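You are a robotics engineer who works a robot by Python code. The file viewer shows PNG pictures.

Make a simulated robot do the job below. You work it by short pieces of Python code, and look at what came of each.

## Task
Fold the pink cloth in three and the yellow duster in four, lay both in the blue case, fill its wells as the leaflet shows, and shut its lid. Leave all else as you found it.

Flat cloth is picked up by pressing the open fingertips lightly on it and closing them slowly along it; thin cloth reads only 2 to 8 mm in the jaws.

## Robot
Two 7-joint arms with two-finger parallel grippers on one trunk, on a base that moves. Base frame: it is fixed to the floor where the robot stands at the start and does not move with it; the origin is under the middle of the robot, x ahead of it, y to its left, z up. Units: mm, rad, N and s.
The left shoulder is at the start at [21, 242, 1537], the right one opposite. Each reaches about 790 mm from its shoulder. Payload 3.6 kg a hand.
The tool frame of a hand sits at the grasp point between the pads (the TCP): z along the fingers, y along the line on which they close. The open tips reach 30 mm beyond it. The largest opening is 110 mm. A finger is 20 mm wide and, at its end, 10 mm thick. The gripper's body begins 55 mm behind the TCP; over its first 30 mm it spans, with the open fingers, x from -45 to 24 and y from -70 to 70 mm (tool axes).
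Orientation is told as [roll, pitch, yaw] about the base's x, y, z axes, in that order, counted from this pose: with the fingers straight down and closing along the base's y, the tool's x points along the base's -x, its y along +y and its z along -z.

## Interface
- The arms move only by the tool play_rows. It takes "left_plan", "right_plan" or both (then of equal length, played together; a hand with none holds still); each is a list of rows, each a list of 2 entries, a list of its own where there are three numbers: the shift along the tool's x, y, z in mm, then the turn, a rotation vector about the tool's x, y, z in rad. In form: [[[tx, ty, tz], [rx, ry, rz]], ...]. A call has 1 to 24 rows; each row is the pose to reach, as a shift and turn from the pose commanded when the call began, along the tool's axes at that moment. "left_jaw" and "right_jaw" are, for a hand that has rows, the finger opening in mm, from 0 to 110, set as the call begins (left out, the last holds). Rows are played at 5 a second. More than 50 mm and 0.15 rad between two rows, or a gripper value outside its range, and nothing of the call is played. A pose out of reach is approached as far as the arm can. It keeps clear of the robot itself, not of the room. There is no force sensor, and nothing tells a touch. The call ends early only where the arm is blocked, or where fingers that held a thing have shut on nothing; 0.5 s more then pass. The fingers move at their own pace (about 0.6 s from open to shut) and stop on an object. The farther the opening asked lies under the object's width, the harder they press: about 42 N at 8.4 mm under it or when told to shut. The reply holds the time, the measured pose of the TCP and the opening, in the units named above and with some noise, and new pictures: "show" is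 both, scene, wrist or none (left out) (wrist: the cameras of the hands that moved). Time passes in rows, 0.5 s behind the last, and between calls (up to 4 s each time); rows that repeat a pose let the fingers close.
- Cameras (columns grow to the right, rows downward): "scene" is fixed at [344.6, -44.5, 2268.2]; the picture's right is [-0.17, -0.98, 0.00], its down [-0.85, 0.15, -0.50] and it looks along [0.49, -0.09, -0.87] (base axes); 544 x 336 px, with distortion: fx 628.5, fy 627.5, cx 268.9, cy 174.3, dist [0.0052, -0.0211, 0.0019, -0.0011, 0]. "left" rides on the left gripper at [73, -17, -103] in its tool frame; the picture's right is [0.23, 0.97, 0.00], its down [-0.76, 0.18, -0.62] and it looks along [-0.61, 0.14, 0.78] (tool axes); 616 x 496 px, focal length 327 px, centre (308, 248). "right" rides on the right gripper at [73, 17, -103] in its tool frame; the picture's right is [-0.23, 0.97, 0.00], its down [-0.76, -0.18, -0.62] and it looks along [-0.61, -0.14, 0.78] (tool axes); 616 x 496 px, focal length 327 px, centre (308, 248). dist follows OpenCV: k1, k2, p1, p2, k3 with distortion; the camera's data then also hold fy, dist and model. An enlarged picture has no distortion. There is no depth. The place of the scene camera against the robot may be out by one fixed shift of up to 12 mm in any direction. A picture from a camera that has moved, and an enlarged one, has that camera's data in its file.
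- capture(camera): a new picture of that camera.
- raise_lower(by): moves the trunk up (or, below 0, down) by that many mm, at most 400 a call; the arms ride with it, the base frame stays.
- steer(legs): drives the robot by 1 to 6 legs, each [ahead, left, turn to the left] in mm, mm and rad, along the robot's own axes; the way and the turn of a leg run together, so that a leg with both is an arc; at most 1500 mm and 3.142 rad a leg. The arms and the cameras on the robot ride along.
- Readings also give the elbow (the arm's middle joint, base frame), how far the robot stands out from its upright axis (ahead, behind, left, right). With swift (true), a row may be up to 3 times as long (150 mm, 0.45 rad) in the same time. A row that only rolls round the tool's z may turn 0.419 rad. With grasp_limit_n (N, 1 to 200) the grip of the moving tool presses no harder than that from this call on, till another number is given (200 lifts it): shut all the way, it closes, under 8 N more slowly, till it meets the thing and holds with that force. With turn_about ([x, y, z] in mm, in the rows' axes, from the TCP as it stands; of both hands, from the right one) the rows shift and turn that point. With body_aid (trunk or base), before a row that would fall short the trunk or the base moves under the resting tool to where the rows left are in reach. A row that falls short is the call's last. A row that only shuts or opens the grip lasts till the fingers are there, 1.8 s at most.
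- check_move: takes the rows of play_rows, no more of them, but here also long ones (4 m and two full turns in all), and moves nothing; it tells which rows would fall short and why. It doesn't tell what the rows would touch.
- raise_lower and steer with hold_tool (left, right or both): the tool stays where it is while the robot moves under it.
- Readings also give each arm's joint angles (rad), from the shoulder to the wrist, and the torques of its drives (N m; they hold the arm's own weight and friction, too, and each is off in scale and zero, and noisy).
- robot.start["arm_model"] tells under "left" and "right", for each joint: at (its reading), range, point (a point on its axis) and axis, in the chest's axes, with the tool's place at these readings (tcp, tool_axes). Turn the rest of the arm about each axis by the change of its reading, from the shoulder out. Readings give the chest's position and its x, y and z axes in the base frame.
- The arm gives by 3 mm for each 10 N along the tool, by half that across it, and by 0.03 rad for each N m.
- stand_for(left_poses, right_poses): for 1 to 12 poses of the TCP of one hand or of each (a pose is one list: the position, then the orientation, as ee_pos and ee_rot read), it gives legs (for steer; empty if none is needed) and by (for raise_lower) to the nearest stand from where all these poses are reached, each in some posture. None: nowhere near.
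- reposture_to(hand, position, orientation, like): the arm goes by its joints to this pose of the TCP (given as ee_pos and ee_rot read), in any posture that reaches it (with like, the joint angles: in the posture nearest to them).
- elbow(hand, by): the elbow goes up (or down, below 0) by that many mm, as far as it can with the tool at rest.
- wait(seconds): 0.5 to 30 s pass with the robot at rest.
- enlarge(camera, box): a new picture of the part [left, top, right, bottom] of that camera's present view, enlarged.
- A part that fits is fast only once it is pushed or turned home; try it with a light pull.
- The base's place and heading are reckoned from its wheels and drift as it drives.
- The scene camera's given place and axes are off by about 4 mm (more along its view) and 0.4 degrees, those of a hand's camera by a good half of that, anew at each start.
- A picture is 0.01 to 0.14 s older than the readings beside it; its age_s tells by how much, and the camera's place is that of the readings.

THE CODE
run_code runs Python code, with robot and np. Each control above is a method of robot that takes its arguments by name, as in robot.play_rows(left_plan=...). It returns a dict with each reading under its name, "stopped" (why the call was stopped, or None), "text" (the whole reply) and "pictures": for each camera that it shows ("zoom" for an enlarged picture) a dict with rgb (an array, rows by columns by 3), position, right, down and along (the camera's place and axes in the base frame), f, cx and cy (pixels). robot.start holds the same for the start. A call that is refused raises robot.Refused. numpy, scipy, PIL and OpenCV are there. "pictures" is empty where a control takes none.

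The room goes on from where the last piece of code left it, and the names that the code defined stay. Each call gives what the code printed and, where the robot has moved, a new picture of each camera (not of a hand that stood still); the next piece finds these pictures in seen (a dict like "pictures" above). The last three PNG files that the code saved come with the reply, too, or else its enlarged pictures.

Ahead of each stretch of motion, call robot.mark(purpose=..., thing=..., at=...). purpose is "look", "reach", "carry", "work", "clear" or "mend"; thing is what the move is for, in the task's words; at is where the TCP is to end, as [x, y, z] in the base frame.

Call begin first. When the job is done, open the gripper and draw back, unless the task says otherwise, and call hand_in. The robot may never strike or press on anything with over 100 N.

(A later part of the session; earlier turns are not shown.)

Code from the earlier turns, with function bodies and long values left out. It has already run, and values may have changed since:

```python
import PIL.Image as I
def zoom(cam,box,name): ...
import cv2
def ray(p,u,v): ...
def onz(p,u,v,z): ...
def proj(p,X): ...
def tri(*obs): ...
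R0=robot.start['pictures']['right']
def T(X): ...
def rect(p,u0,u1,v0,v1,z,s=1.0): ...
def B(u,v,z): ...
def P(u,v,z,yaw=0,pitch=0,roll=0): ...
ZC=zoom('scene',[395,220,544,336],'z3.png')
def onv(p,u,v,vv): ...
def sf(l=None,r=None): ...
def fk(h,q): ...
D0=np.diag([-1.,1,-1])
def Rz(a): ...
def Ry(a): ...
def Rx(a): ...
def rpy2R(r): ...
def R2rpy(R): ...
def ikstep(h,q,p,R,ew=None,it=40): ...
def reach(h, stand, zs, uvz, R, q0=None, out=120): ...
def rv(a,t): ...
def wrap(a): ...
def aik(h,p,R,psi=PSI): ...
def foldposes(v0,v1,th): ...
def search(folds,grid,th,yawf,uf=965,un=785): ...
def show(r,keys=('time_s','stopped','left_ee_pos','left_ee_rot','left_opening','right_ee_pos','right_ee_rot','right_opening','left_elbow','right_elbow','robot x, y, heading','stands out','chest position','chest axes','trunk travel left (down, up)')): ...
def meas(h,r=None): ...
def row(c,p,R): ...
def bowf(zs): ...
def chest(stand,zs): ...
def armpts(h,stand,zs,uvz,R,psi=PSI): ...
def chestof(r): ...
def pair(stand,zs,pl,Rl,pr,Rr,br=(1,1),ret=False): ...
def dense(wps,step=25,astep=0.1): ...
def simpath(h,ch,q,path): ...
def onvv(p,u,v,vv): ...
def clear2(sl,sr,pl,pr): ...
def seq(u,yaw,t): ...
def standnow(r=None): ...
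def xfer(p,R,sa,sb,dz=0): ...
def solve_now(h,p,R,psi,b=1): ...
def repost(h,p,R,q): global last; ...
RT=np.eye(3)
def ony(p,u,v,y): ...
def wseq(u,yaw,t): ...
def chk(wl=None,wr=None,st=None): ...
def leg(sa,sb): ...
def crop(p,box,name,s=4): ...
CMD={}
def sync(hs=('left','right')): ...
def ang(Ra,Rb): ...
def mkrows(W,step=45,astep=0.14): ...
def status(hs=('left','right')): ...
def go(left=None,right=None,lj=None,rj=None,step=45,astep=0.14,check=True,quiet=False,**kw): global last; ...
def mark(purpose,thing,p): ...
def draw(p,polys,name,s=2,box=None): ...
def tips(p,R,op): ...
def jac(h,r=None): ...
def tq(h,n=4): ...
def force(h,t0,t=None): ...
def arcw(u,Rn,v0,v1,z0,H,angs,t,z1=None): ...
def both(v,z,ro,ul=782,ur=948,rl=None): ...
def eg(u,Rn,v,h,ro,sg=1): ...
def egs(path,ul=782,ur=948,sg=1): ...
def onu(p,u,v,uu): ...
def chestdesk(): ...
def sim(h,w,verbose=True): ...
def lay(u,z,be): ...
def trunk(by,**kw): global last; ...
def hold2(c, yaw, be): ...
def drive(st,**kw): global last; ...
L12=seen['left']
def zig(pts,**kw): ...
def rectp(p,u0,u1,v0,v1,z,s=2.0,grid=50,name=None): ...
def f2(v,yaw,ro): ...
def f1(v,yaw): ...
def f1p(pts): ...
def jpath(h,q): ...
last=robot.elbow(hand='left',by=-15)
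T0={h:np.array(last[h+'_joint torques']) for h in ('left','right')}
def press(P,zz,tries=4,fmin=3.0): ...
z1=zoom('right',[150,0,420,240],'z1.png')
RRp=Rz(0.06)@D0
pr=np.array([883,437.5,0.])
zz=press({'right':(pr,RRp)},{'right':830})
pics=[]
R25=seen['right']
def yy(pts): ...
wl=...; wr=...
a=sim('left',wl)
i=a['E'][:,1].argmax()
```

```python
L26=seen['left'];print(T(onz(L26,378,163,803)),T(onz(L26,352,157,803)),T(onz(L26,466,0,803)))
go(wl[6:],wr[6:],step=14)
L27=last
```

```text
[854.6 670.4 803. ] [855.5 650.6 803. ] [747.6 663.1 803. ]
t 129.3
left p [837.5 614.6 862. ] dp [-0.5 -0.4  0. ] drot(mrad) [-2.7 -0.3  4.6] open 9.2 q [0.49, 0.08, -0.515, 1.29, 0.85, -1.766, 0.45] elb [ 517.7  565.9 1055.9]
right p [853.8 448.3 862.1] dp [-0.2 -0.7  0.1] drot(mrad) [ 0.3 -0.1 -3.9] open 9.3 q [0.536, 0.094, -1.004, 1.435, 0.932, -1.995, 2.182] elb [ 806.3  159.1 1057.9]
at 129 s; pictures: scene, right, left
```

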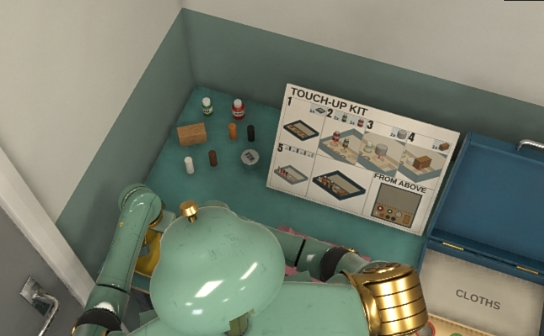

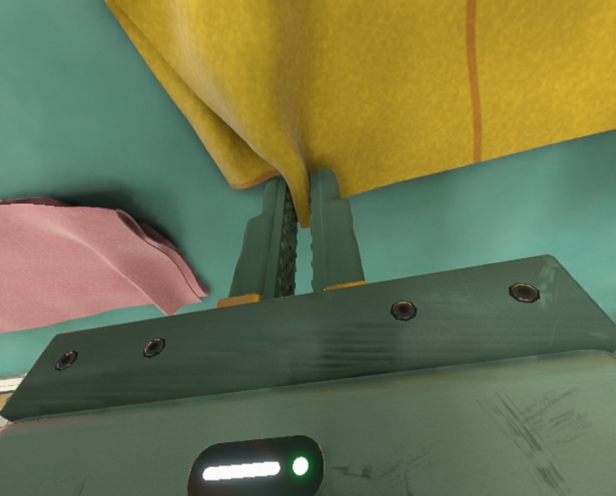

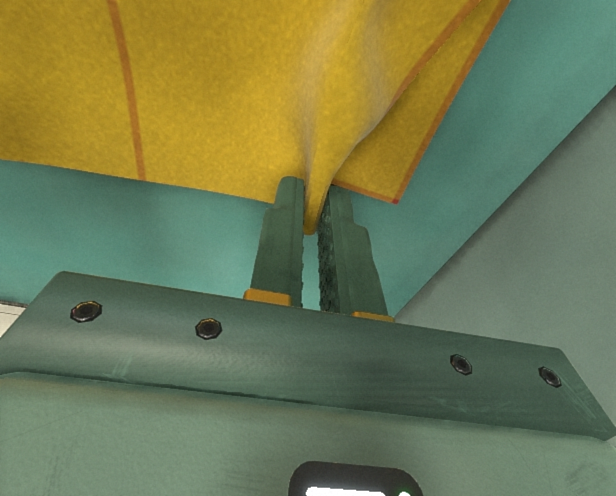

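```python
L27=seen['left'];R27=seen['right']
print('bottom',T(onz(L27,398,203,803)),T(onz(R27,235,189,803)),T(onz(R27,180,115,803)),T(onz(R27,105,0,803)),T(onz(R27,275,176,803)))
print('top edge',[T(onz(L27,*uv,832)) for uv in ((142,181),(260,203))],[T(onz(R27,*uv,832)) for uv in ((478,162),(350,196))])
z1=zoom('right',[150,60,350,230],'z1.png')
```

```text
bottom [856.6 670.  803. ] [867.9 405.7 803. ] [822.2 396.2 803. ] [777.3 390.4 803. ] [864.1 429.7 803. ]
top edge [array([859.2, 538.7, 832. ]), array([855.5, 593. , 832. ])] [array([855.2, 522.9, 832. ]), array([862. , 467.2, 832. ])]
at 129 s; pictures: z1.png
```

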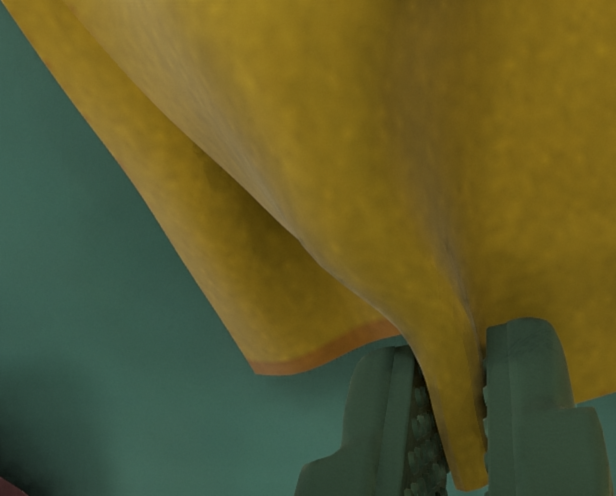

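```python
wl=[((838,616,868),CMD['left'][1]),((825,612,895),Ry(-0.1)@D0),((795,600,920),Rz(0.1)@D0)]
wr=[((854,447,868),CMD['right'][1]),((838,440,895),Ry(-0.1)@D0),((800,425,920),Rz(0.1)@D0)]
a=sim('left',wl);b=sim('right',wr);i=a['E'][:,1].argmax();print(a['E'][i]);assert a['E'][:,1].max()<600
mark('clear','yellow duster',wl[-1][0])
go(wl,wr,lj=54,rj=54,step=[4,18,30])
```

```text
left err 0.0 mg [1.58, 0.4, 2.06, 0.98, 1.8, 0.45, 2.19] Emin [ 518.7  538.9 1048.5] Emax [ 521.9  567.1 1057.3] Wmax [ 806.  616. 1110.]
right err 0.0 mg [1.58, 0.49, 1.57, 0.78, 1.56, 0.44, 0.61] Emin [ 785.9  143.3 1044.8] Emax [ 807.   157.8 1058.5] Wmax [ 820.  447. 1110.]
[ 518.7  567.1 1057.1]
t 131.1
left p [794.  600.7 920.1] dp [-1.   0.7  0.1] drot(mrad) [-2.7 -3.3  3.7] open 54.5 q [0.426, -0.005, -0.377, 1.541, 1.063, -2.414, 0.813] elb [ 517.9  538.1 1047.9]
right p [799.4 425.  919.8] dp [-0.6 -0.  -0.2] drot(mrad) [ 6.2 -1.4  1.7] open 54.0 q [0.442, 0.105, -0.897, 1.737, 1.299, -2.409, 2.391] elb [ 790.2  141.5 1046. ]
at 131 s; pictures: scene, right, left
```

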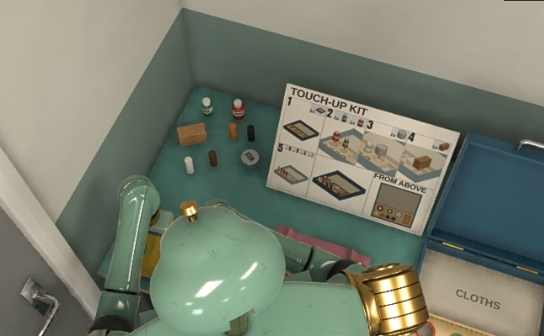

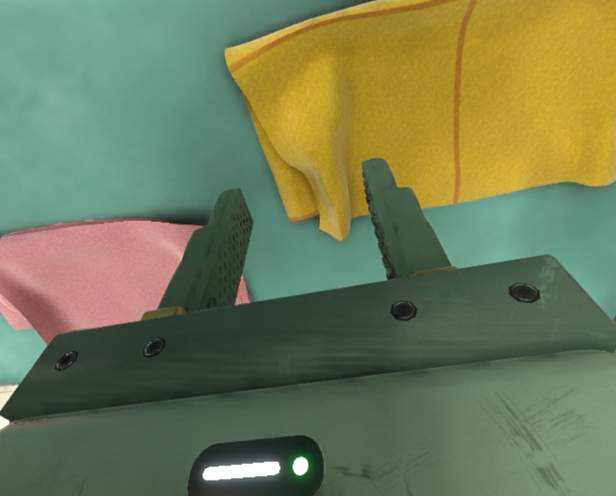

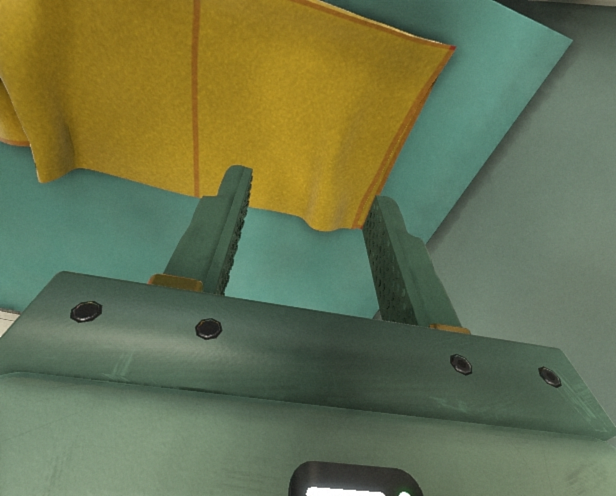

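```python
L28=seen['left'];R28=seen['right']
a=rectp(L28,690,920,380,720,807,1.8);b=rectp(R28,690,920,340,640,807,1.8);I.fromarray(np.hstack([a,b])).save('m.png')
print('R stripe',T(onz(R28,456,204,805)),T(onz(R28,458,100,805)),T(onz(R28,470,10,812)),'ends',T(onz(R28,288,221,803)),T(onz(R28,225,49,812)))
print('L stripe',T(onz(L28,197,195,805)),T(onz(L28,195,100,805)),'ends',T(onz(L28,358,228,803)),T(onz(L28,455,47,812)))
rectp(L12,690,1110,-380,40,845,2,name='m2.png')
rectp(ZC,690,1110,-380,40,845,2,name='m3.png');None
```

```text
R stripe [867.  531.1 805. ] [790.  520.7 805. ] [743.3 517.1 812. ] ends [867.2 400.3 803. ] [744.2 385.9 812. ]
L stripe [868.1 535.5 805. ] [799.8 525.8 805. ] ends [856.9 664.2 803. ] [721.9 660.1 812. ]
at 131 s; pictures: m.png, m2.png, m3.png
```

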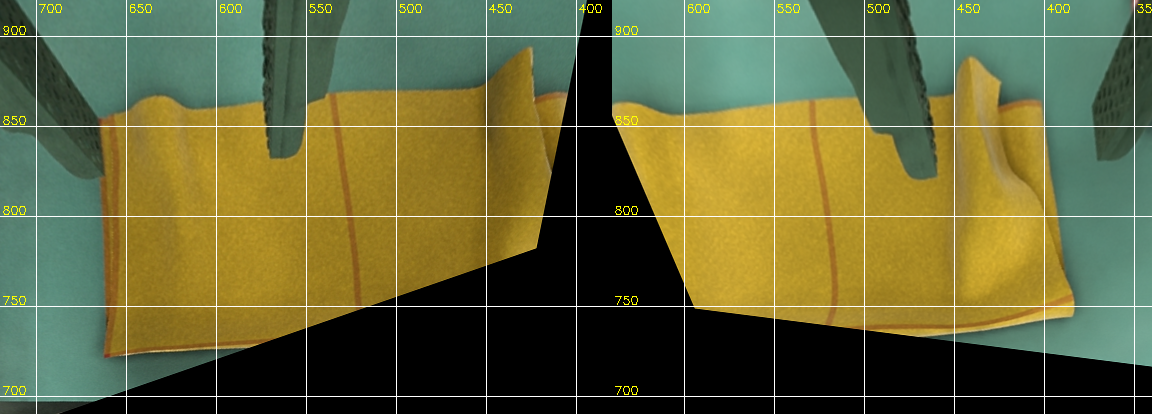

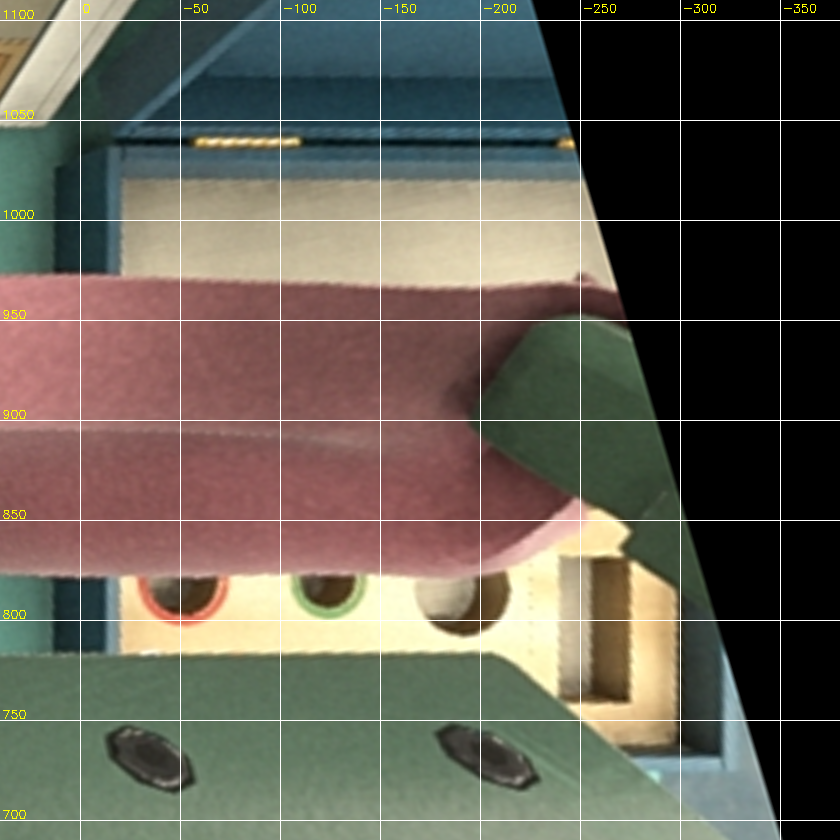

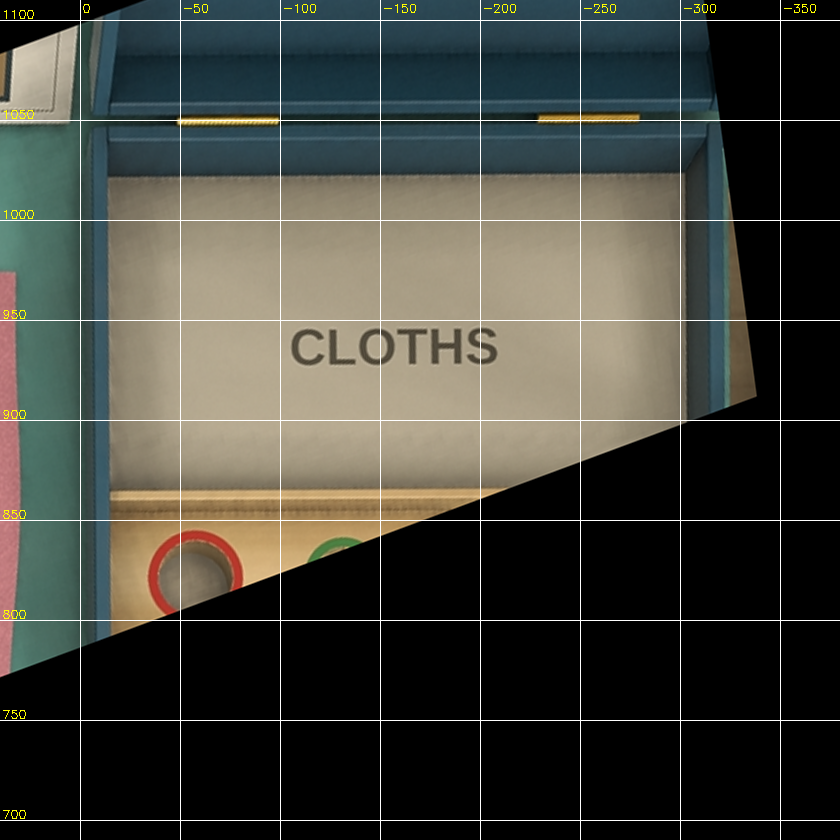

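```python
RRp=Rz(0.08)@D0;pr=np.array([799,523,0.])
wl=[((700,590,925),Rz(0.35)@D0),((615,565,930),Rz(0.6)@D0),((612,562,930),Rz(0.6)@D0)]
wr=[((800,445,905),Rz(0.1)@D0),((800,500,880),RRp),(pr+[0,0,846],RRp)]
a=sim('left',wl);b=sim('right',wr+[(pr+[0,0,832],RRp),(pr+[0,-10,900],RRp),(pr+[10,-60,985],Rx(0.3)@RRp)]);print(b['Q'][-1]);chk(wl,wr)
```

```text
left err 0.0 mg [0.98, 0.32, 2.22, 0.27, 1.75, 0.11, 1.77] Emin [ 379.9  421.7 1016.2] Emax [ 503.9  529.  1040.3] Wmax [ 776.  598. 1120.]
right err 0.0 mg [1.61, 0.22, 1.54, 0.61, 1.6, 0.51, 0.65] Emin [ 775.6  141.8 1048.3] Emax [ 799.4  241.6 1085.8] Wmax [ 809.   523.  1166.5]
[ 0.5  0.1 -0.8  1.9  1.2 -2.2  2.3]
every row is in reach
at 131 s; pictures: scene
```

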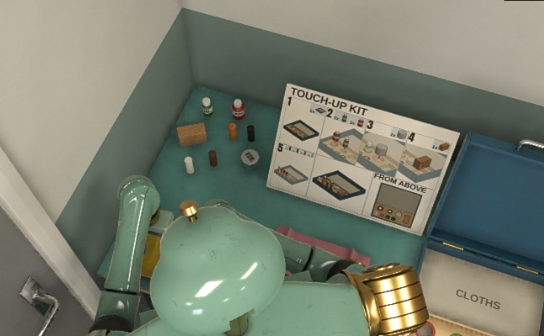

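```python
wl=[((705,590,920),Rz(0.35)@Ry(-0.1)@D0),((625,567,915),Rz(0.6)@Ry(-0.2)@D0),((620,564,915),Rz(0.6)@Ry(-0.2)@D0)]
mark('reach','yellow duster',pr+[0,0,832])
go(wl,wr,step=35)
T0['right']=np.array(last['right_joint torques'])
R29=robot.capture(camera='right')['pictures']['right']
print(T(onz(R29,*proj(R29,RT@np.array([799,521,805.])),805)))
draw(R29,[(t,(0,255,255)) for t in tips(np.r_[pr[:2],834],RRp,54)]+[([(740,523,806),(870,523,806)],(255,0,255))],'r.png',2,(100,0,500,300))
```

```text
t 133.2
left p [619.5 563.9 915.5] dp [-0.5 -0.1  0.5] drot(mrad) [-1.3 -3.3  0.1] open 54.5 q [-0.239, 0.19, -0.297, 2.274, 0.789, -2.176, 1.108] elb [ 317.2  474.9 1025.9]
right p [798.6 523.3 846.6] dp [-0.4  0.3  0.6] drot(mrad) [ 0.2 -3.  -3.3] open 54.0 q [0.635, -0.171, -1.002, 1.023, 0.963, -1.81, 2.025] elb [ 775.8  238.6 1084. ]
[799. 521. 805.]
at 133 s; pictures: scene, right, left, r.png
```

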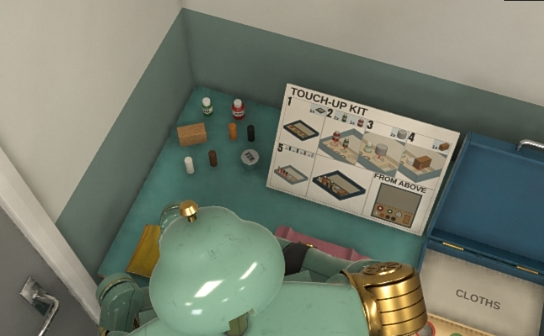

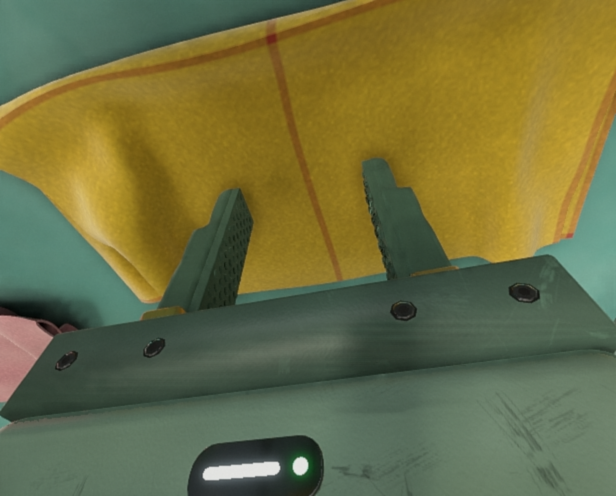

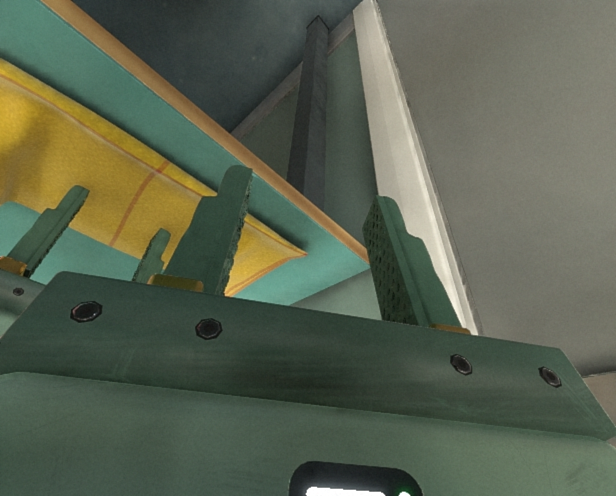

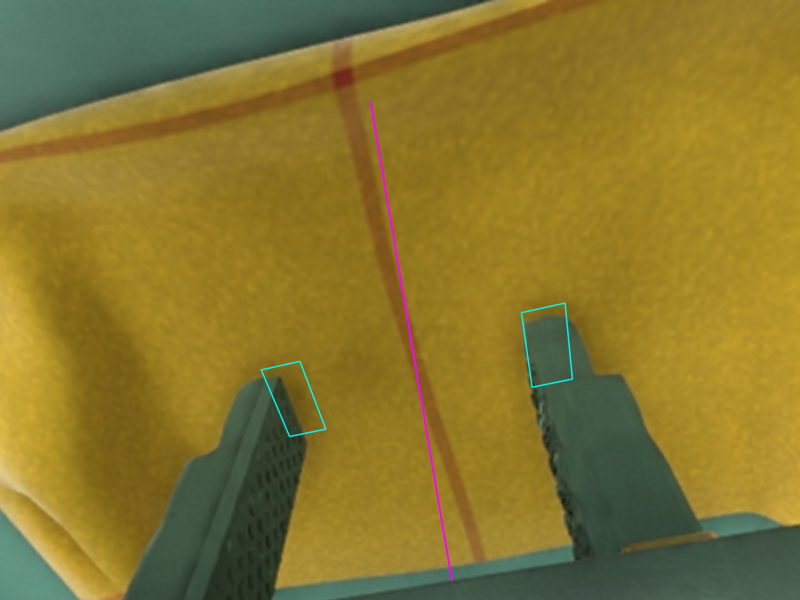

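```python
pr=np.array([799,524.5,0.]);RRp=Rz(0.1)@D0
mark('work','yellow duster',pr+[0,0,831])
zz=press({'right':(pr,RRp)},{'right':831})
pics=[]
for op in (38,22,0):
    go(right=[CMD['right']],rj=op,check=False,quiet=True,show='wrist')
    print(op,last['right_opening'],force('right',T0['right']),meas('right')[0])
    pics.append(last['pictures']['right']['rgb'][0:320,130:490])
I.fromarray(cv2.resize(np.hstack(pics),None,fx=1.3,fy=1.3,interpolation=cv2.INTER_CUBIC)).save('s.png')
I.fromarray(robot.capture(camera='left')['pictures']['left']['rgb']).save('l.png')
```

```text
{'right': 831} {'right': (np.float64(1.0), np.float64(5.3))}
38 37.4 [ 0.3 -2.8  5.7] [799.  524.1 832. ]
22 21.8 [-0.1 -1.8  4.4] [799.1 524.4 831.9]
0 3.3 [-0.4 -3.4  7.2] [798.8 524.6 832.5]
at 137 s; pictures: scene, right, s.png, l.png
```

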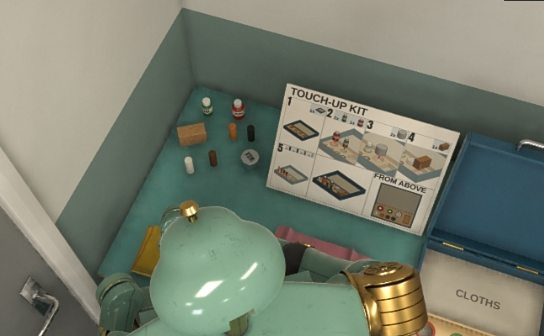

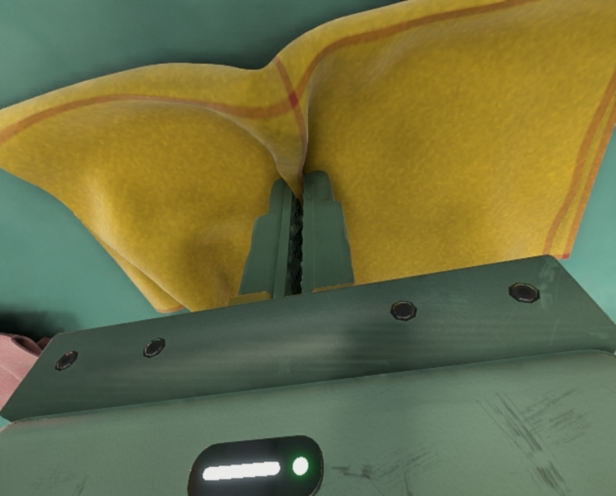

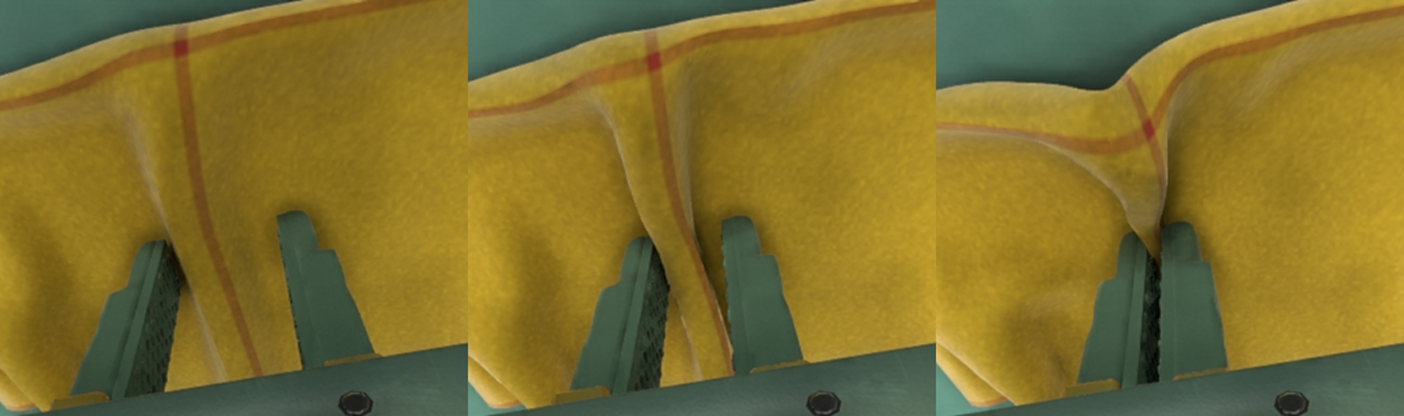

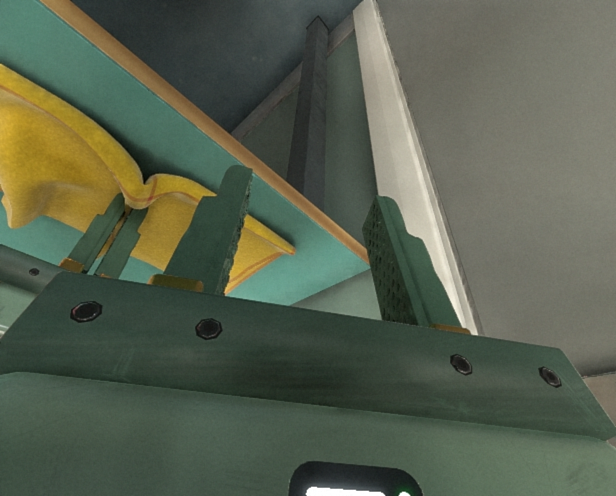

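```python
R30=seen['right']
print('before',T(onz(R29,572,237,803)),T(onz(R29,146,303,803)))
print('after',T(onz(R30,568,258,803)),T(onz(R30,165,311,803)),T(onz(R30,545,255,805)))
z1=zoom('right',[480,130,616,280],'z1.png');z2=zoom('left',[0,120,240,300],'z2.png')
I.fromarray(np.hstack([rectp(R29,690,920,360,700,806,1.8),rectp(R30,690,920,360,700,806,1.8)])).save('m.png')
```

```text
before [852.3 663.  803. ] [867.8 404.4 803. ]
after [851.1 655.8 803. ] [864.5 428.  803. ] [845.5 641.5 805. ]
at 137 s; pictures: z1.png, z2.png, m.png
```

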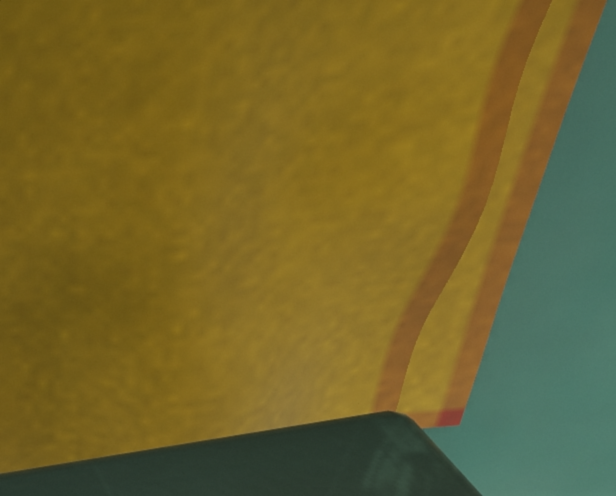

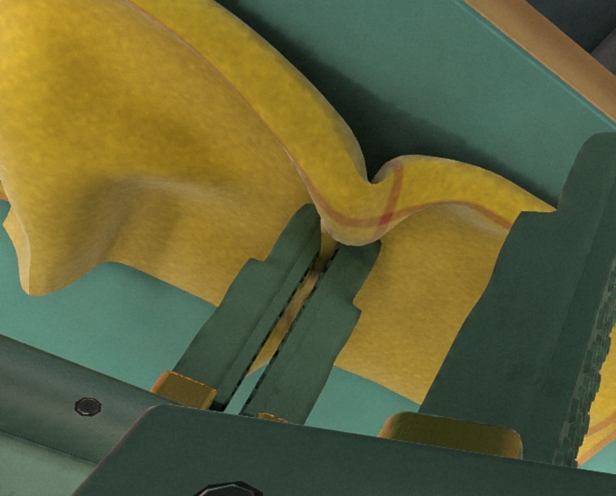

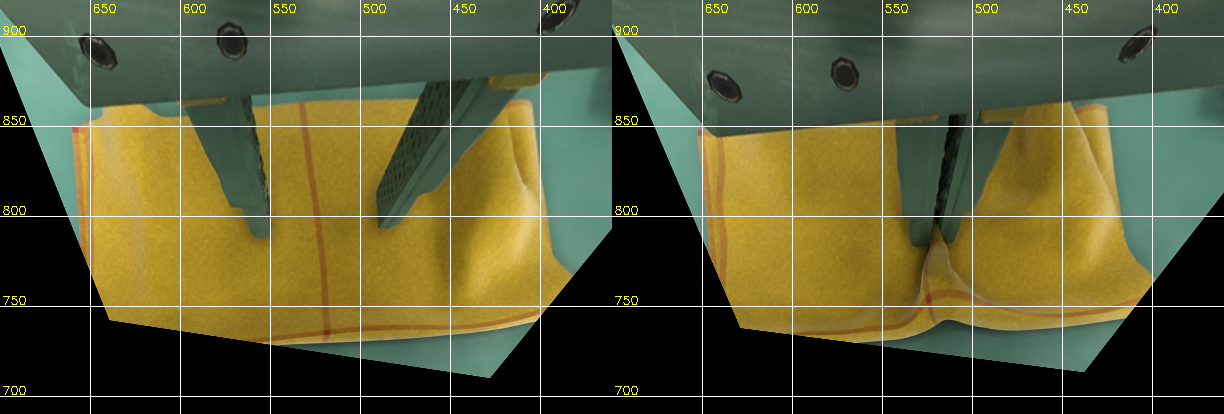

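```python
wr=[(pr+[0,0,860],RRp),(pr+[0,-5,920],Rx(0.05)@RRp),(pr+[8,-25,985],Rx(0.15)@RRp)]
b=sim('right',wr)
mark('work','yellow duster',wr[-1][0])
go(right=wr,step=[12,18,20])
I.fromarray(robot.capture(camera='left')['pictures']['left']['rgb']).save('l.png')
```

```text
right err 0.0 mg [1.72, 0.22, 1.57, 0.86, 1.57, 0.45, 0.64] Emin [ 775.7  201.6 1068.6] Emax [ 788.9  240.4 1085.9] Wmax [ 807.   524.5 1172.8]
t 139.5
right p [806.7 499.4 985.2] dp [-0.3 -0.1  0.2] drot(mrad) [-1.9 -4.3 -1.2] open 3.3 q [0.574, -0.052, -0.833, 1.658, 1.302, -2.41, 2.379] elb [ 791.8  201.7 1069.9]
at 140 s; pictures: scene, right, l.png
```

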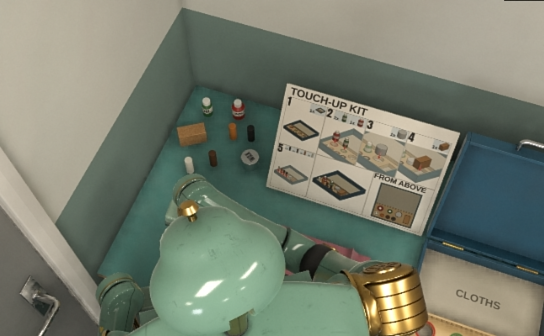

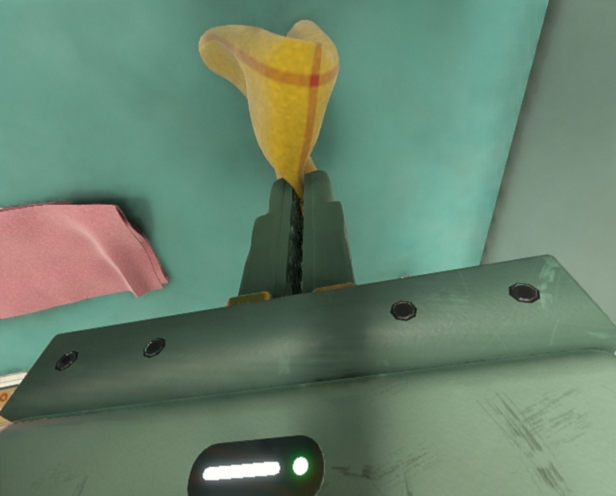

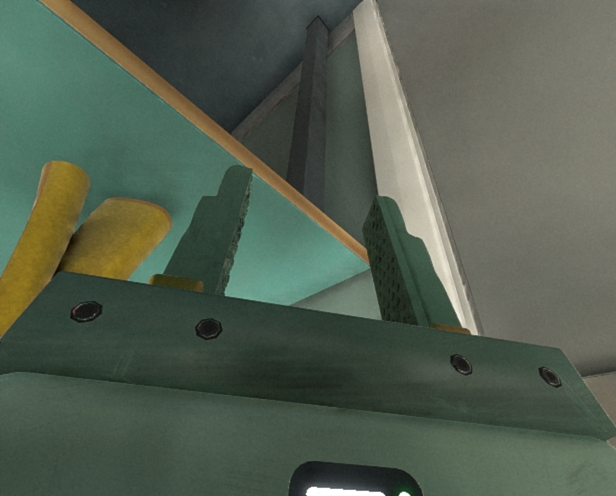

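```python
ST4=(540,115,0.0)
H=xfer((945,-70,1035),Rx(0.45)@D0,ST4,standnow());print(H[0])
wr=[((850,450,1020),Rz(0.3)@Rx(0.3)@D0),H]
b=sim('right',wr)
lay2=[((945,v,z),Rx(l)@D0) for v,z,l in ((-70,1035,.45),(-65,965,.55),(-100,940,.55),(-160,895,.55),(-215,850,.6))]
s=simpath('right',chest(ST4,1329),b['Q'][-1],dense(lay2,step=20));print(s['err'].max(),s['mg'].min(0).round(2).tolist(),s['E'].min(0),s['E'].max(0))
mark('carry','yellow duster',(945,-70,1035))
go(right=wr,step=25)
drive(ST4)
```

```text
[ 943.8  328.5 1035. ]
right err 0.0 mg [1.59, 0.4, 1.77, 0.55, 0.92, 0.46, 0.69] Emin [ 801.4   37.3 1064.6] Emax [ 858.4  186.5 1078.8] Wmax [ 991.3  452.1 1206.1]
2.2157389472138434e-06 [1.37, 0.69, 2.31, 0.6, 0.98, 0.52, 1.53] [ 657.5 -249.2 1040.4] [ 698.8 -211.6 1066.4]
t 142.9
right p [ 943.1  328.3 1035.6] dp [-0.8 -0.2  0.6] drot(mrad) [ 0.9 -3.  -2. ] open 3.3 q [0.44, 0.48, -0.304, 1.937, 1.937, -2.358, 1.546] elb [ 859.1   35.7 1078.9]
stand [535.5 113.3  -1. ] {'left': array([815.6, 302.1, 915.2]), 'right': array([ 942.1,  -77.7, 1035.3])} 54.5 3.2
at 146 s; pictures: scene, right, left
```

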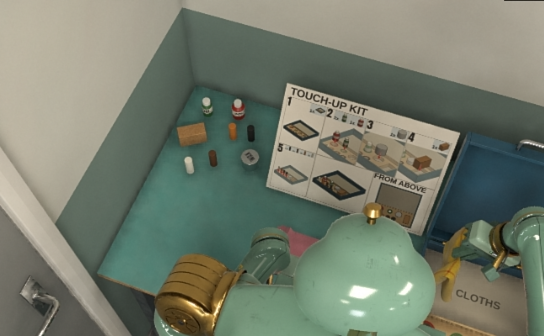

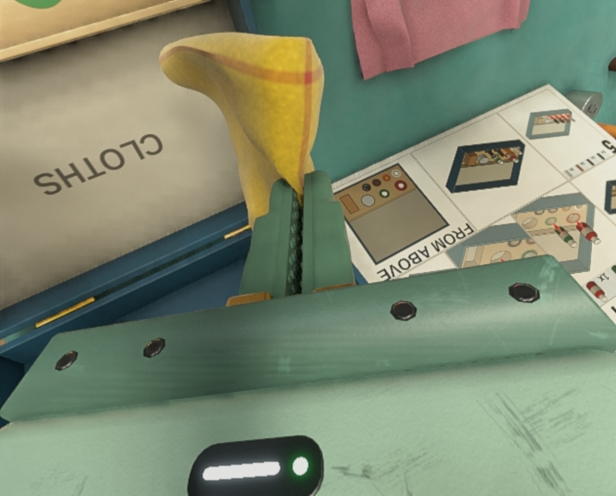

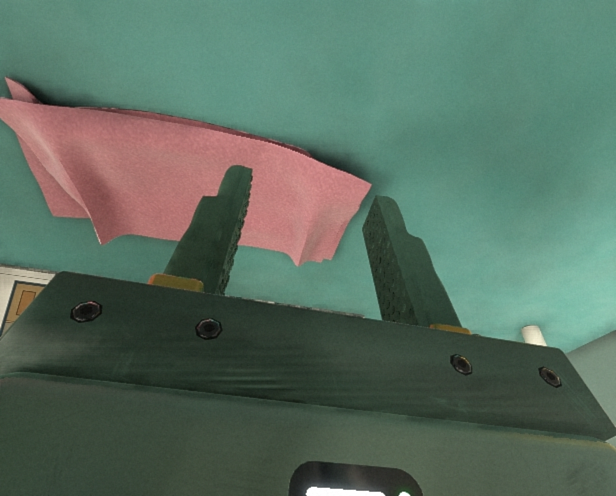

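```python
R31=seen['right'];L31=seen['left']
rectp(R31,820,1080,-340,60,845,2,name='m.png')
z1=zoom('scene',[410,210,520,310],'z1.png')
print('floor far edge',[T(onz(R31,*uv,808)) for uv in ((0,310),(100,264),(243,201))],'rim',[T(onz(R31,*uv,845)) for uv in ((0,335),(243,217),(232,0),(0,64),(215,0))])
print('leaflet',T(onz(R31,550,85,805)),'pink',T(onz(R31,365,79,808)))
for z in (885,900): print([T(onz(R31,*uv,z)) for uv in ((160,65),(190,88),(250,215),(230,135))])
```

```text
floor far edge [array([1030.5, -320.1,  808. ]), array([1029. , -226.4,  808. ]), array([1029.4,  -72.2,  808. ])] rim [array([1033.4, -312.1,  845. ]), array([1026.9,  -82.1,  845. ]), array([863.3, -27.5, 845. ]), array([ 860.3, -181.1,  845. ]), array([860.5, -39.3, 845. ])]
leaflet [1060.3  402.4  805. ] pink [957.7  96.6 808. ]
[array([883.9, -94.9, 885. ]), array([901.1, -83.5, 885. ]), array([1005.8,  -79.2,  885. ]), array([938.2, -70.1, 885. ])]
[array([882.9, -95.5, 900. ]), array([899. , -84.8, 900. ]), array([997.5, -80.8, 900. ]), array([934. , -72.3, 900. ])]
at 148 s; pictures: m.png, z1.png
```

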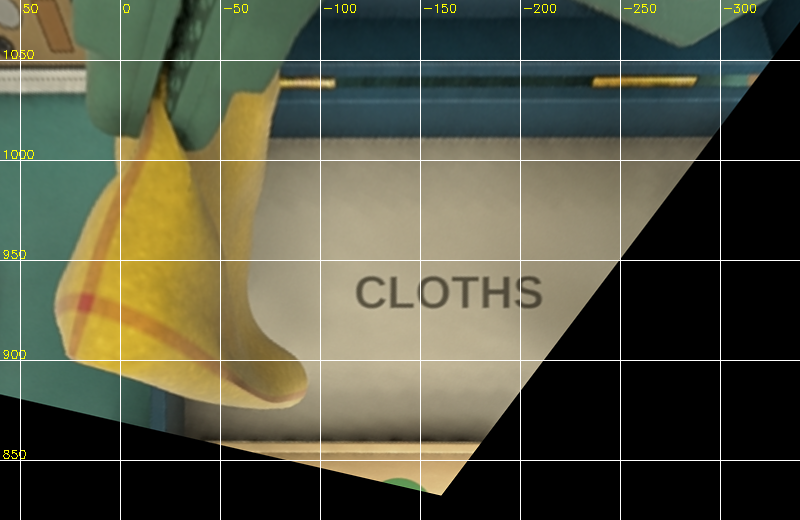

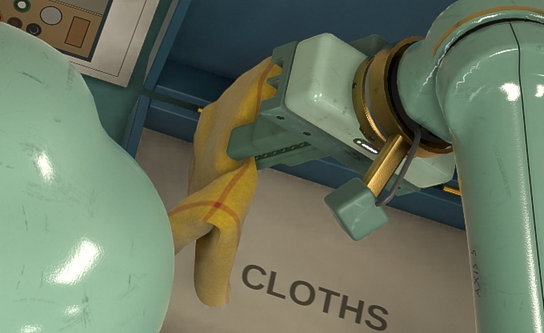

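```python
wr=[((944,v,z),Rx(l)@D0) for v,z,l in ((-88,990,.52),(-86,951,.56),(-98,939,.58),(-126,924,.58),(-162,899,.6),(-198,872,.6),(-230,851,.6))]
b=sim('right',wr)
mark('carry','yellow duster',wr[-1][0])
go(right=wr,step=[20,14,9,13,15,15,14])
z1=zoom('scene',[410,240,544,336],'z1.png')
```

```text
right err 0.0 mg [1.39, 0.68, 2.31, 0.61, 0.97, 0.52, 1.54] Emin [ 656.8 -258.3 1040. ] Emax [ 694.2 -215.3 1069.6] Wmax [ 944.  -167.6 1189.4]
t 152.0
right p [ 944.2 -229.9  851. ] dp [0.2 0.1 0. ] drot(mrad) [-0.   2.   0.7] open 3.2 q [0.311, 0.36, 0.173, 1.171, 1.573, -2.077, 0.419] elb [ 674.3 -244.2 1055. ]
at 152 s; pictures: scene, right, z1.png
```

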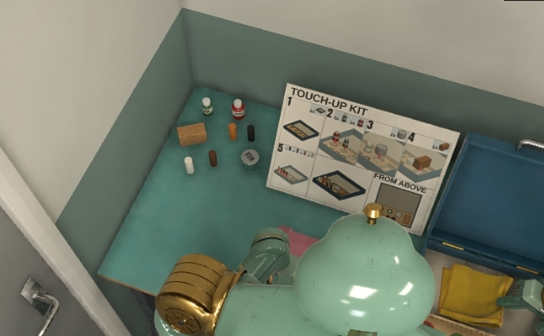

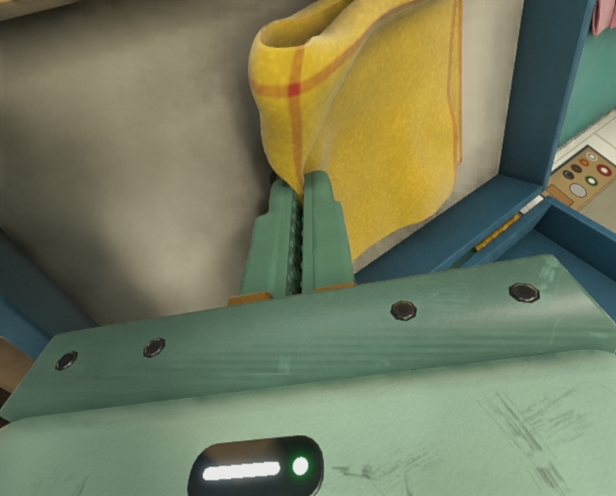

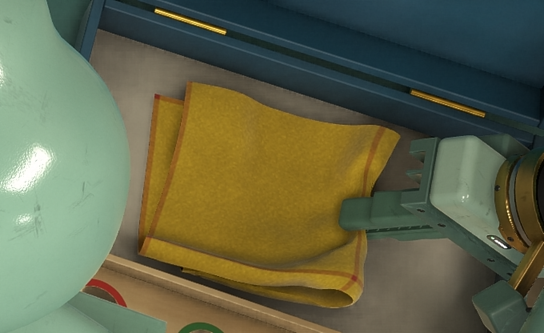

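```python
mark('clear','yellow duster',(944,-255,890))
go(right=[((944,-233,854),Rx(.6)@D0),((944,-258,892),Rx(.55)@D0)],rj=16,step=[4,16],quiet=True)
wr=[((935,-150,935),Rx(0.3)@D0),((905,20,935),Rx(0.1)@D0),((880,120,905),D0)]
wl=[((830,302,912),Ry(-0.15)@D0),((855,305,908),Ry(-0.08)@D0),((880,308,905),D0)]
a=sim('left',wl);b=sim('right',wr+[((903,132,834),D0),((903,140,900),D0)]);print(b['Q'][-1]);chk(wl,wr)
z1=zoom('scene',[410,240,544,336],'z1.png')
```

```text
!! time_s: 153.6
left_ee_pos: [858.5, -150.5, 914.5]
left_ee_rot: [-0.004, -0.199, -0.548]
left_opening: 54.5
left_joint angles: [-0.239, 0.188, -0.295, 2.274, 0.789, -2.182, 1.108]
left_joint torques: [2.24, 0.17, 0.62, 6.23, -0.01, 0.21, 0.01]
left_elbow: [651.1, 88.1, 1025.2]
right_ee_pos: [694.3, -683.3, 877.3]
right_ee_rot: [0.566, 0.007, -0.515]
right_opening: 16.2
right_joint angles: [0.295, 0.408, 0.15, 1.271, 1.656, -2.164, 0.534]
right_joint torques: [7.7, 12.8, 5.94, 4.27, 0.45, 0.2, -0.02]
right_elbow: [447.0, -560.8, 1058.9]
right joints allow a turn about the tool's z of: [2.443, -3.491]
trunk travel left (down, up): [-442.0, 321.0]
robot x, y, heading: [519.6, -173.1, -0.537]
stands out: [470.0, 310.0, 360.0, 510.0]
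chest position: [539.4, -183.0, 1329.1]
chest axes: [[0.8566, -0.5133, -0.052], [0.514, 0.8578, -0.0017], [0.0455, -0.0252, 0.9986]]
stopped in row 5 (right hand): the arm was blocked; the commanded pose is now the measured one
right p [ 944.6 -237.9  877.3] dp [  0.6  20.1 -14.7] drot(mrad) [15.9  7.1 15.7] open 16.2 q [0.295, 0.408, 0.15, 1.271, 1.656, -2.164, 0.534] elb [ 669.4 -257.4 1058.9]
Traceback (most recent call last):
  File "code106", line 2, in <module>
    go(right=[((944,-233,854),Rx(.6)@D0),((944,-258,892),Rx(.55)@D0)],rj=16,step=[4,16],quiet=True)
    ~~^^^^^^^^^^^^^^^^^^^^^^^^^^^^^^^^^^^^^^^^^^^^^^^^^^^^^^^^^^^^^^^^^^^^^^^^^^^^^^^^^^^^^^^^^^^^^
  File "code27", line 40, in go
    print('!!',last['text']);status(P_);raise RuntimeError('stopped')
                                        ^^^^^^^^^^^^^^^^^^^^^^^^^^^^^
RuntimeError: stopped
at 154 s; pictures: scene, right
```

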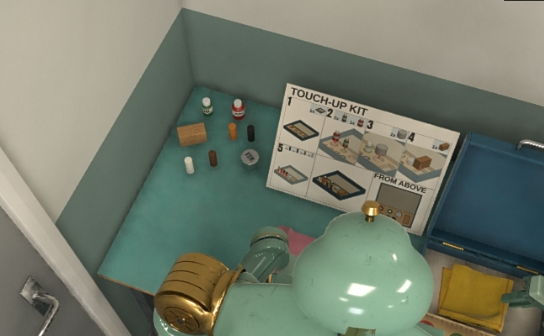

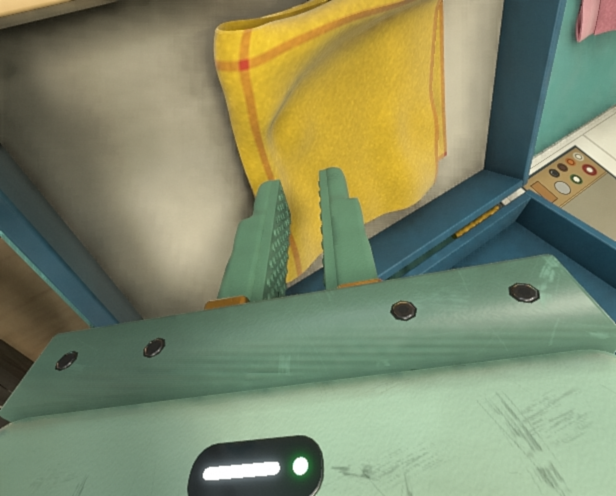

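```python
tb=np.array(last['right_joint torques']);Jb=jac('right');sync(['right'])
Wb=CMD['right'][0]-190*CMD['right'][1][:,2];print('wrist',Wb)
mark('mend','yellow duster',(944,-205,905))
go(right=[((944,-205,905),Rx(0.4)@D0)],step=20)
d=tb-np.array(last['right_joint torques']);print('dtau',d)
c,Rc=chestdesk();t,Rt,pts,ax=fk('right',last['right_joint angles']);Jw=Rc@np.cross(ax,pts[5]-pts).T/1000
print('force at wrist ~',-np.linalg.lstsq(Jw[:,:4].T,d[:4],rcond=None)[0])
for pic,uvs in ((R0,((0,275),(22,262),(0,345),(45,300))),(L12,((612,365),))):
    for uv in uvs: print(uv,[T(onv(pic,*uv,vv)) for vv in (-380,-410)])
print([T(onv(R12:=z1,0,0,-400))] if False else '')
print(standnow())
```

```text
wrist [ 947.4 -339.7 1037.7]
t 154.7
right p [ 942.3 -207.7  904.3] dp [-1.7 -2.7 -0.7] drot(mrad) [ 8.  -3.   0.7] open 16.2 q [0.239, 0.408, 0.047, 1.546, 1.588, -2.197, 0.791] elb [ 654.3 -253.5 1053. ]
dtau [-2.   7.3  3.4 -1.3  0.1 -0.2  0. ]
force at wrist ~ [ 9.9 16.  -1.5]
(0, 275) [array([ 809.7, -380. ,  830.8]), array([ 850. , -410. ,  799.9])]
(22, 262) [array([ 822.3, -380. ,  788.5]), array([ 863.7, -410. ,  753.8])]
(0, 345) [array([ 925.5, -380. ,  873.2]), array([ 976.1, -410. ,  846.1])]
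(45, 300) [array([ 940.6, -380. ,  766.4]), array([ 992.6, -410. ,  729.7])]
(612, 365) [array([ 756.8, -380. ,  799.4]), array([ 750.6, -410. ,  776.7])]

(np.float64(535.6753571254083), np.float64(114.01684861706369), np.float64(-0.00628276767021918))
at 155 s; pictures: scene, right
```

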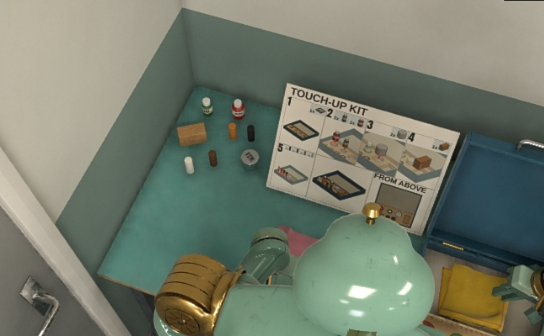

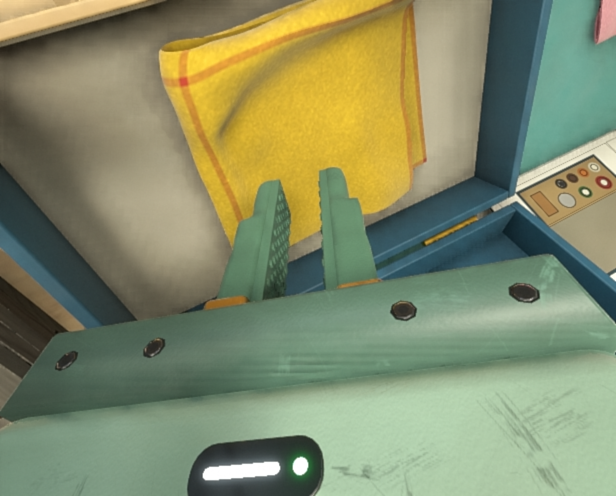

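```python
sync(['right'])
wr=[((935,-110,935),Rx(0.25)@D0),((905,30,930),Rx(0.05)@D0),((885,125,895),D0)]
wl=[((830,303,912),Ry(-0.15)@D0),((858,306,905),Ry(-0.08)@D0),((885,310,895),D0)]
a=sim('left',wl);b=sim('right',wr+[((903,133,834),D0),((903,150,900),D0)]);print(b['Q'][-1])
mark('reach','pink cloth',wr[-1][0])
go(wl,wr,lj=50,rj=50,step=45)
z1=zoom('scene',[410,240,544,336],'z1.png')
```

```text
left err 0.0 mg [0.98, 0.43, 2.3, 0.31, 1.87, 0.4, 1.86] Emin [ 537.1  360.5 1015.3] Emax [ 608.3  388.6 1019.3] Wmax [ 885.   310.  1099.9]
right err 0.0 mg [1.38, 0.25, 1.67, 0.66, 1.29, 0.33, 1.33] Emin [ 653.4 -249.3 1033. ] Emax [ 710.   -60.4 1053.3] Wmax [ 940.7  150.  1120.4]
[ 0.4 -0.2 -0.8  1.4  1.  -2.3  1.7]
t 157.2
left p [884.6 312.2 895.2] dp [-0.4  2.2  0.2] drot(mrad) [-5.  -2.  -0.3] open 50.4 q [0.051, 0.033, -0.154, 1.918, 0.998, -2.464, 1.133] elb [ 606.9  360.7 1016. ]
right p [885.3 125.1 893.8] dp [ 0.3  0.1 -1.2] drot(mrad) [-5.   0.  -1.3] open 50.2 q [0.353, -0.094, -0.792, 1.548, 0.998, -2.311, 1.665] elb [ 685.2  -78.9 1040. ]
at 157 s; pictures: scene, right, left, z1.png
```

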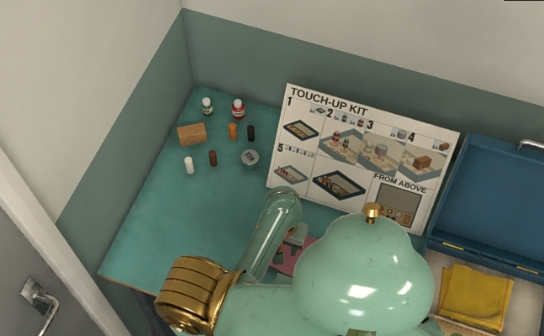

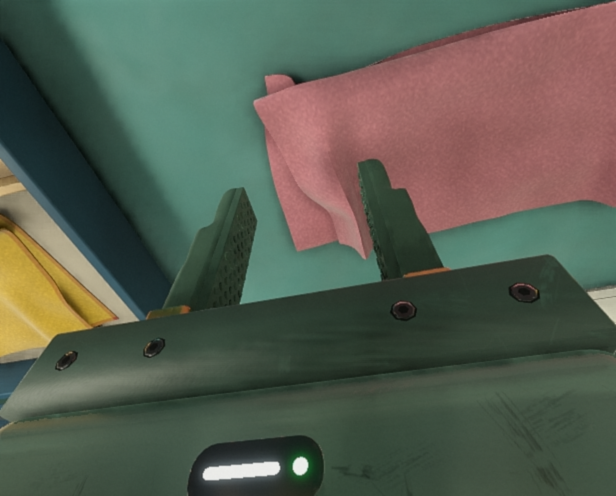

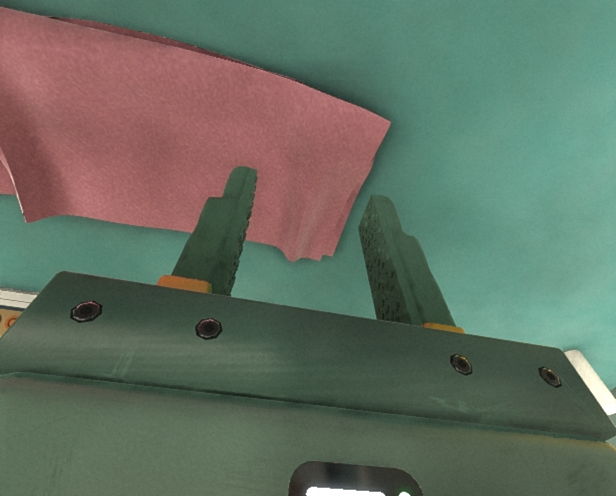

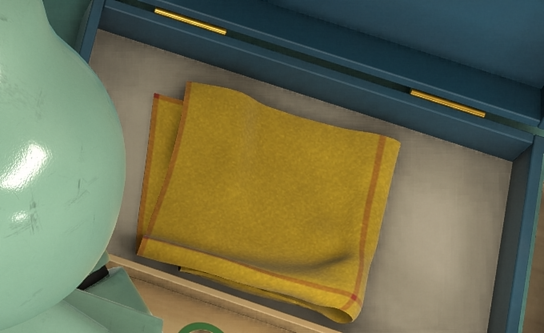

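```python
ZYF=z1;R32=seen['right'];L32=seen['left']
rectp(ZYF,830,1060,-330,0,820,2.5,name='m2.png')
I.fromarray(np.hstack([rectp(L32,810,1000,180,380,808,2.5),rectp(R32,810,1000,60,280,808,2.5)])).save('m.png')
```

```text
at 157 s; pictures: m2.png, m.png
```

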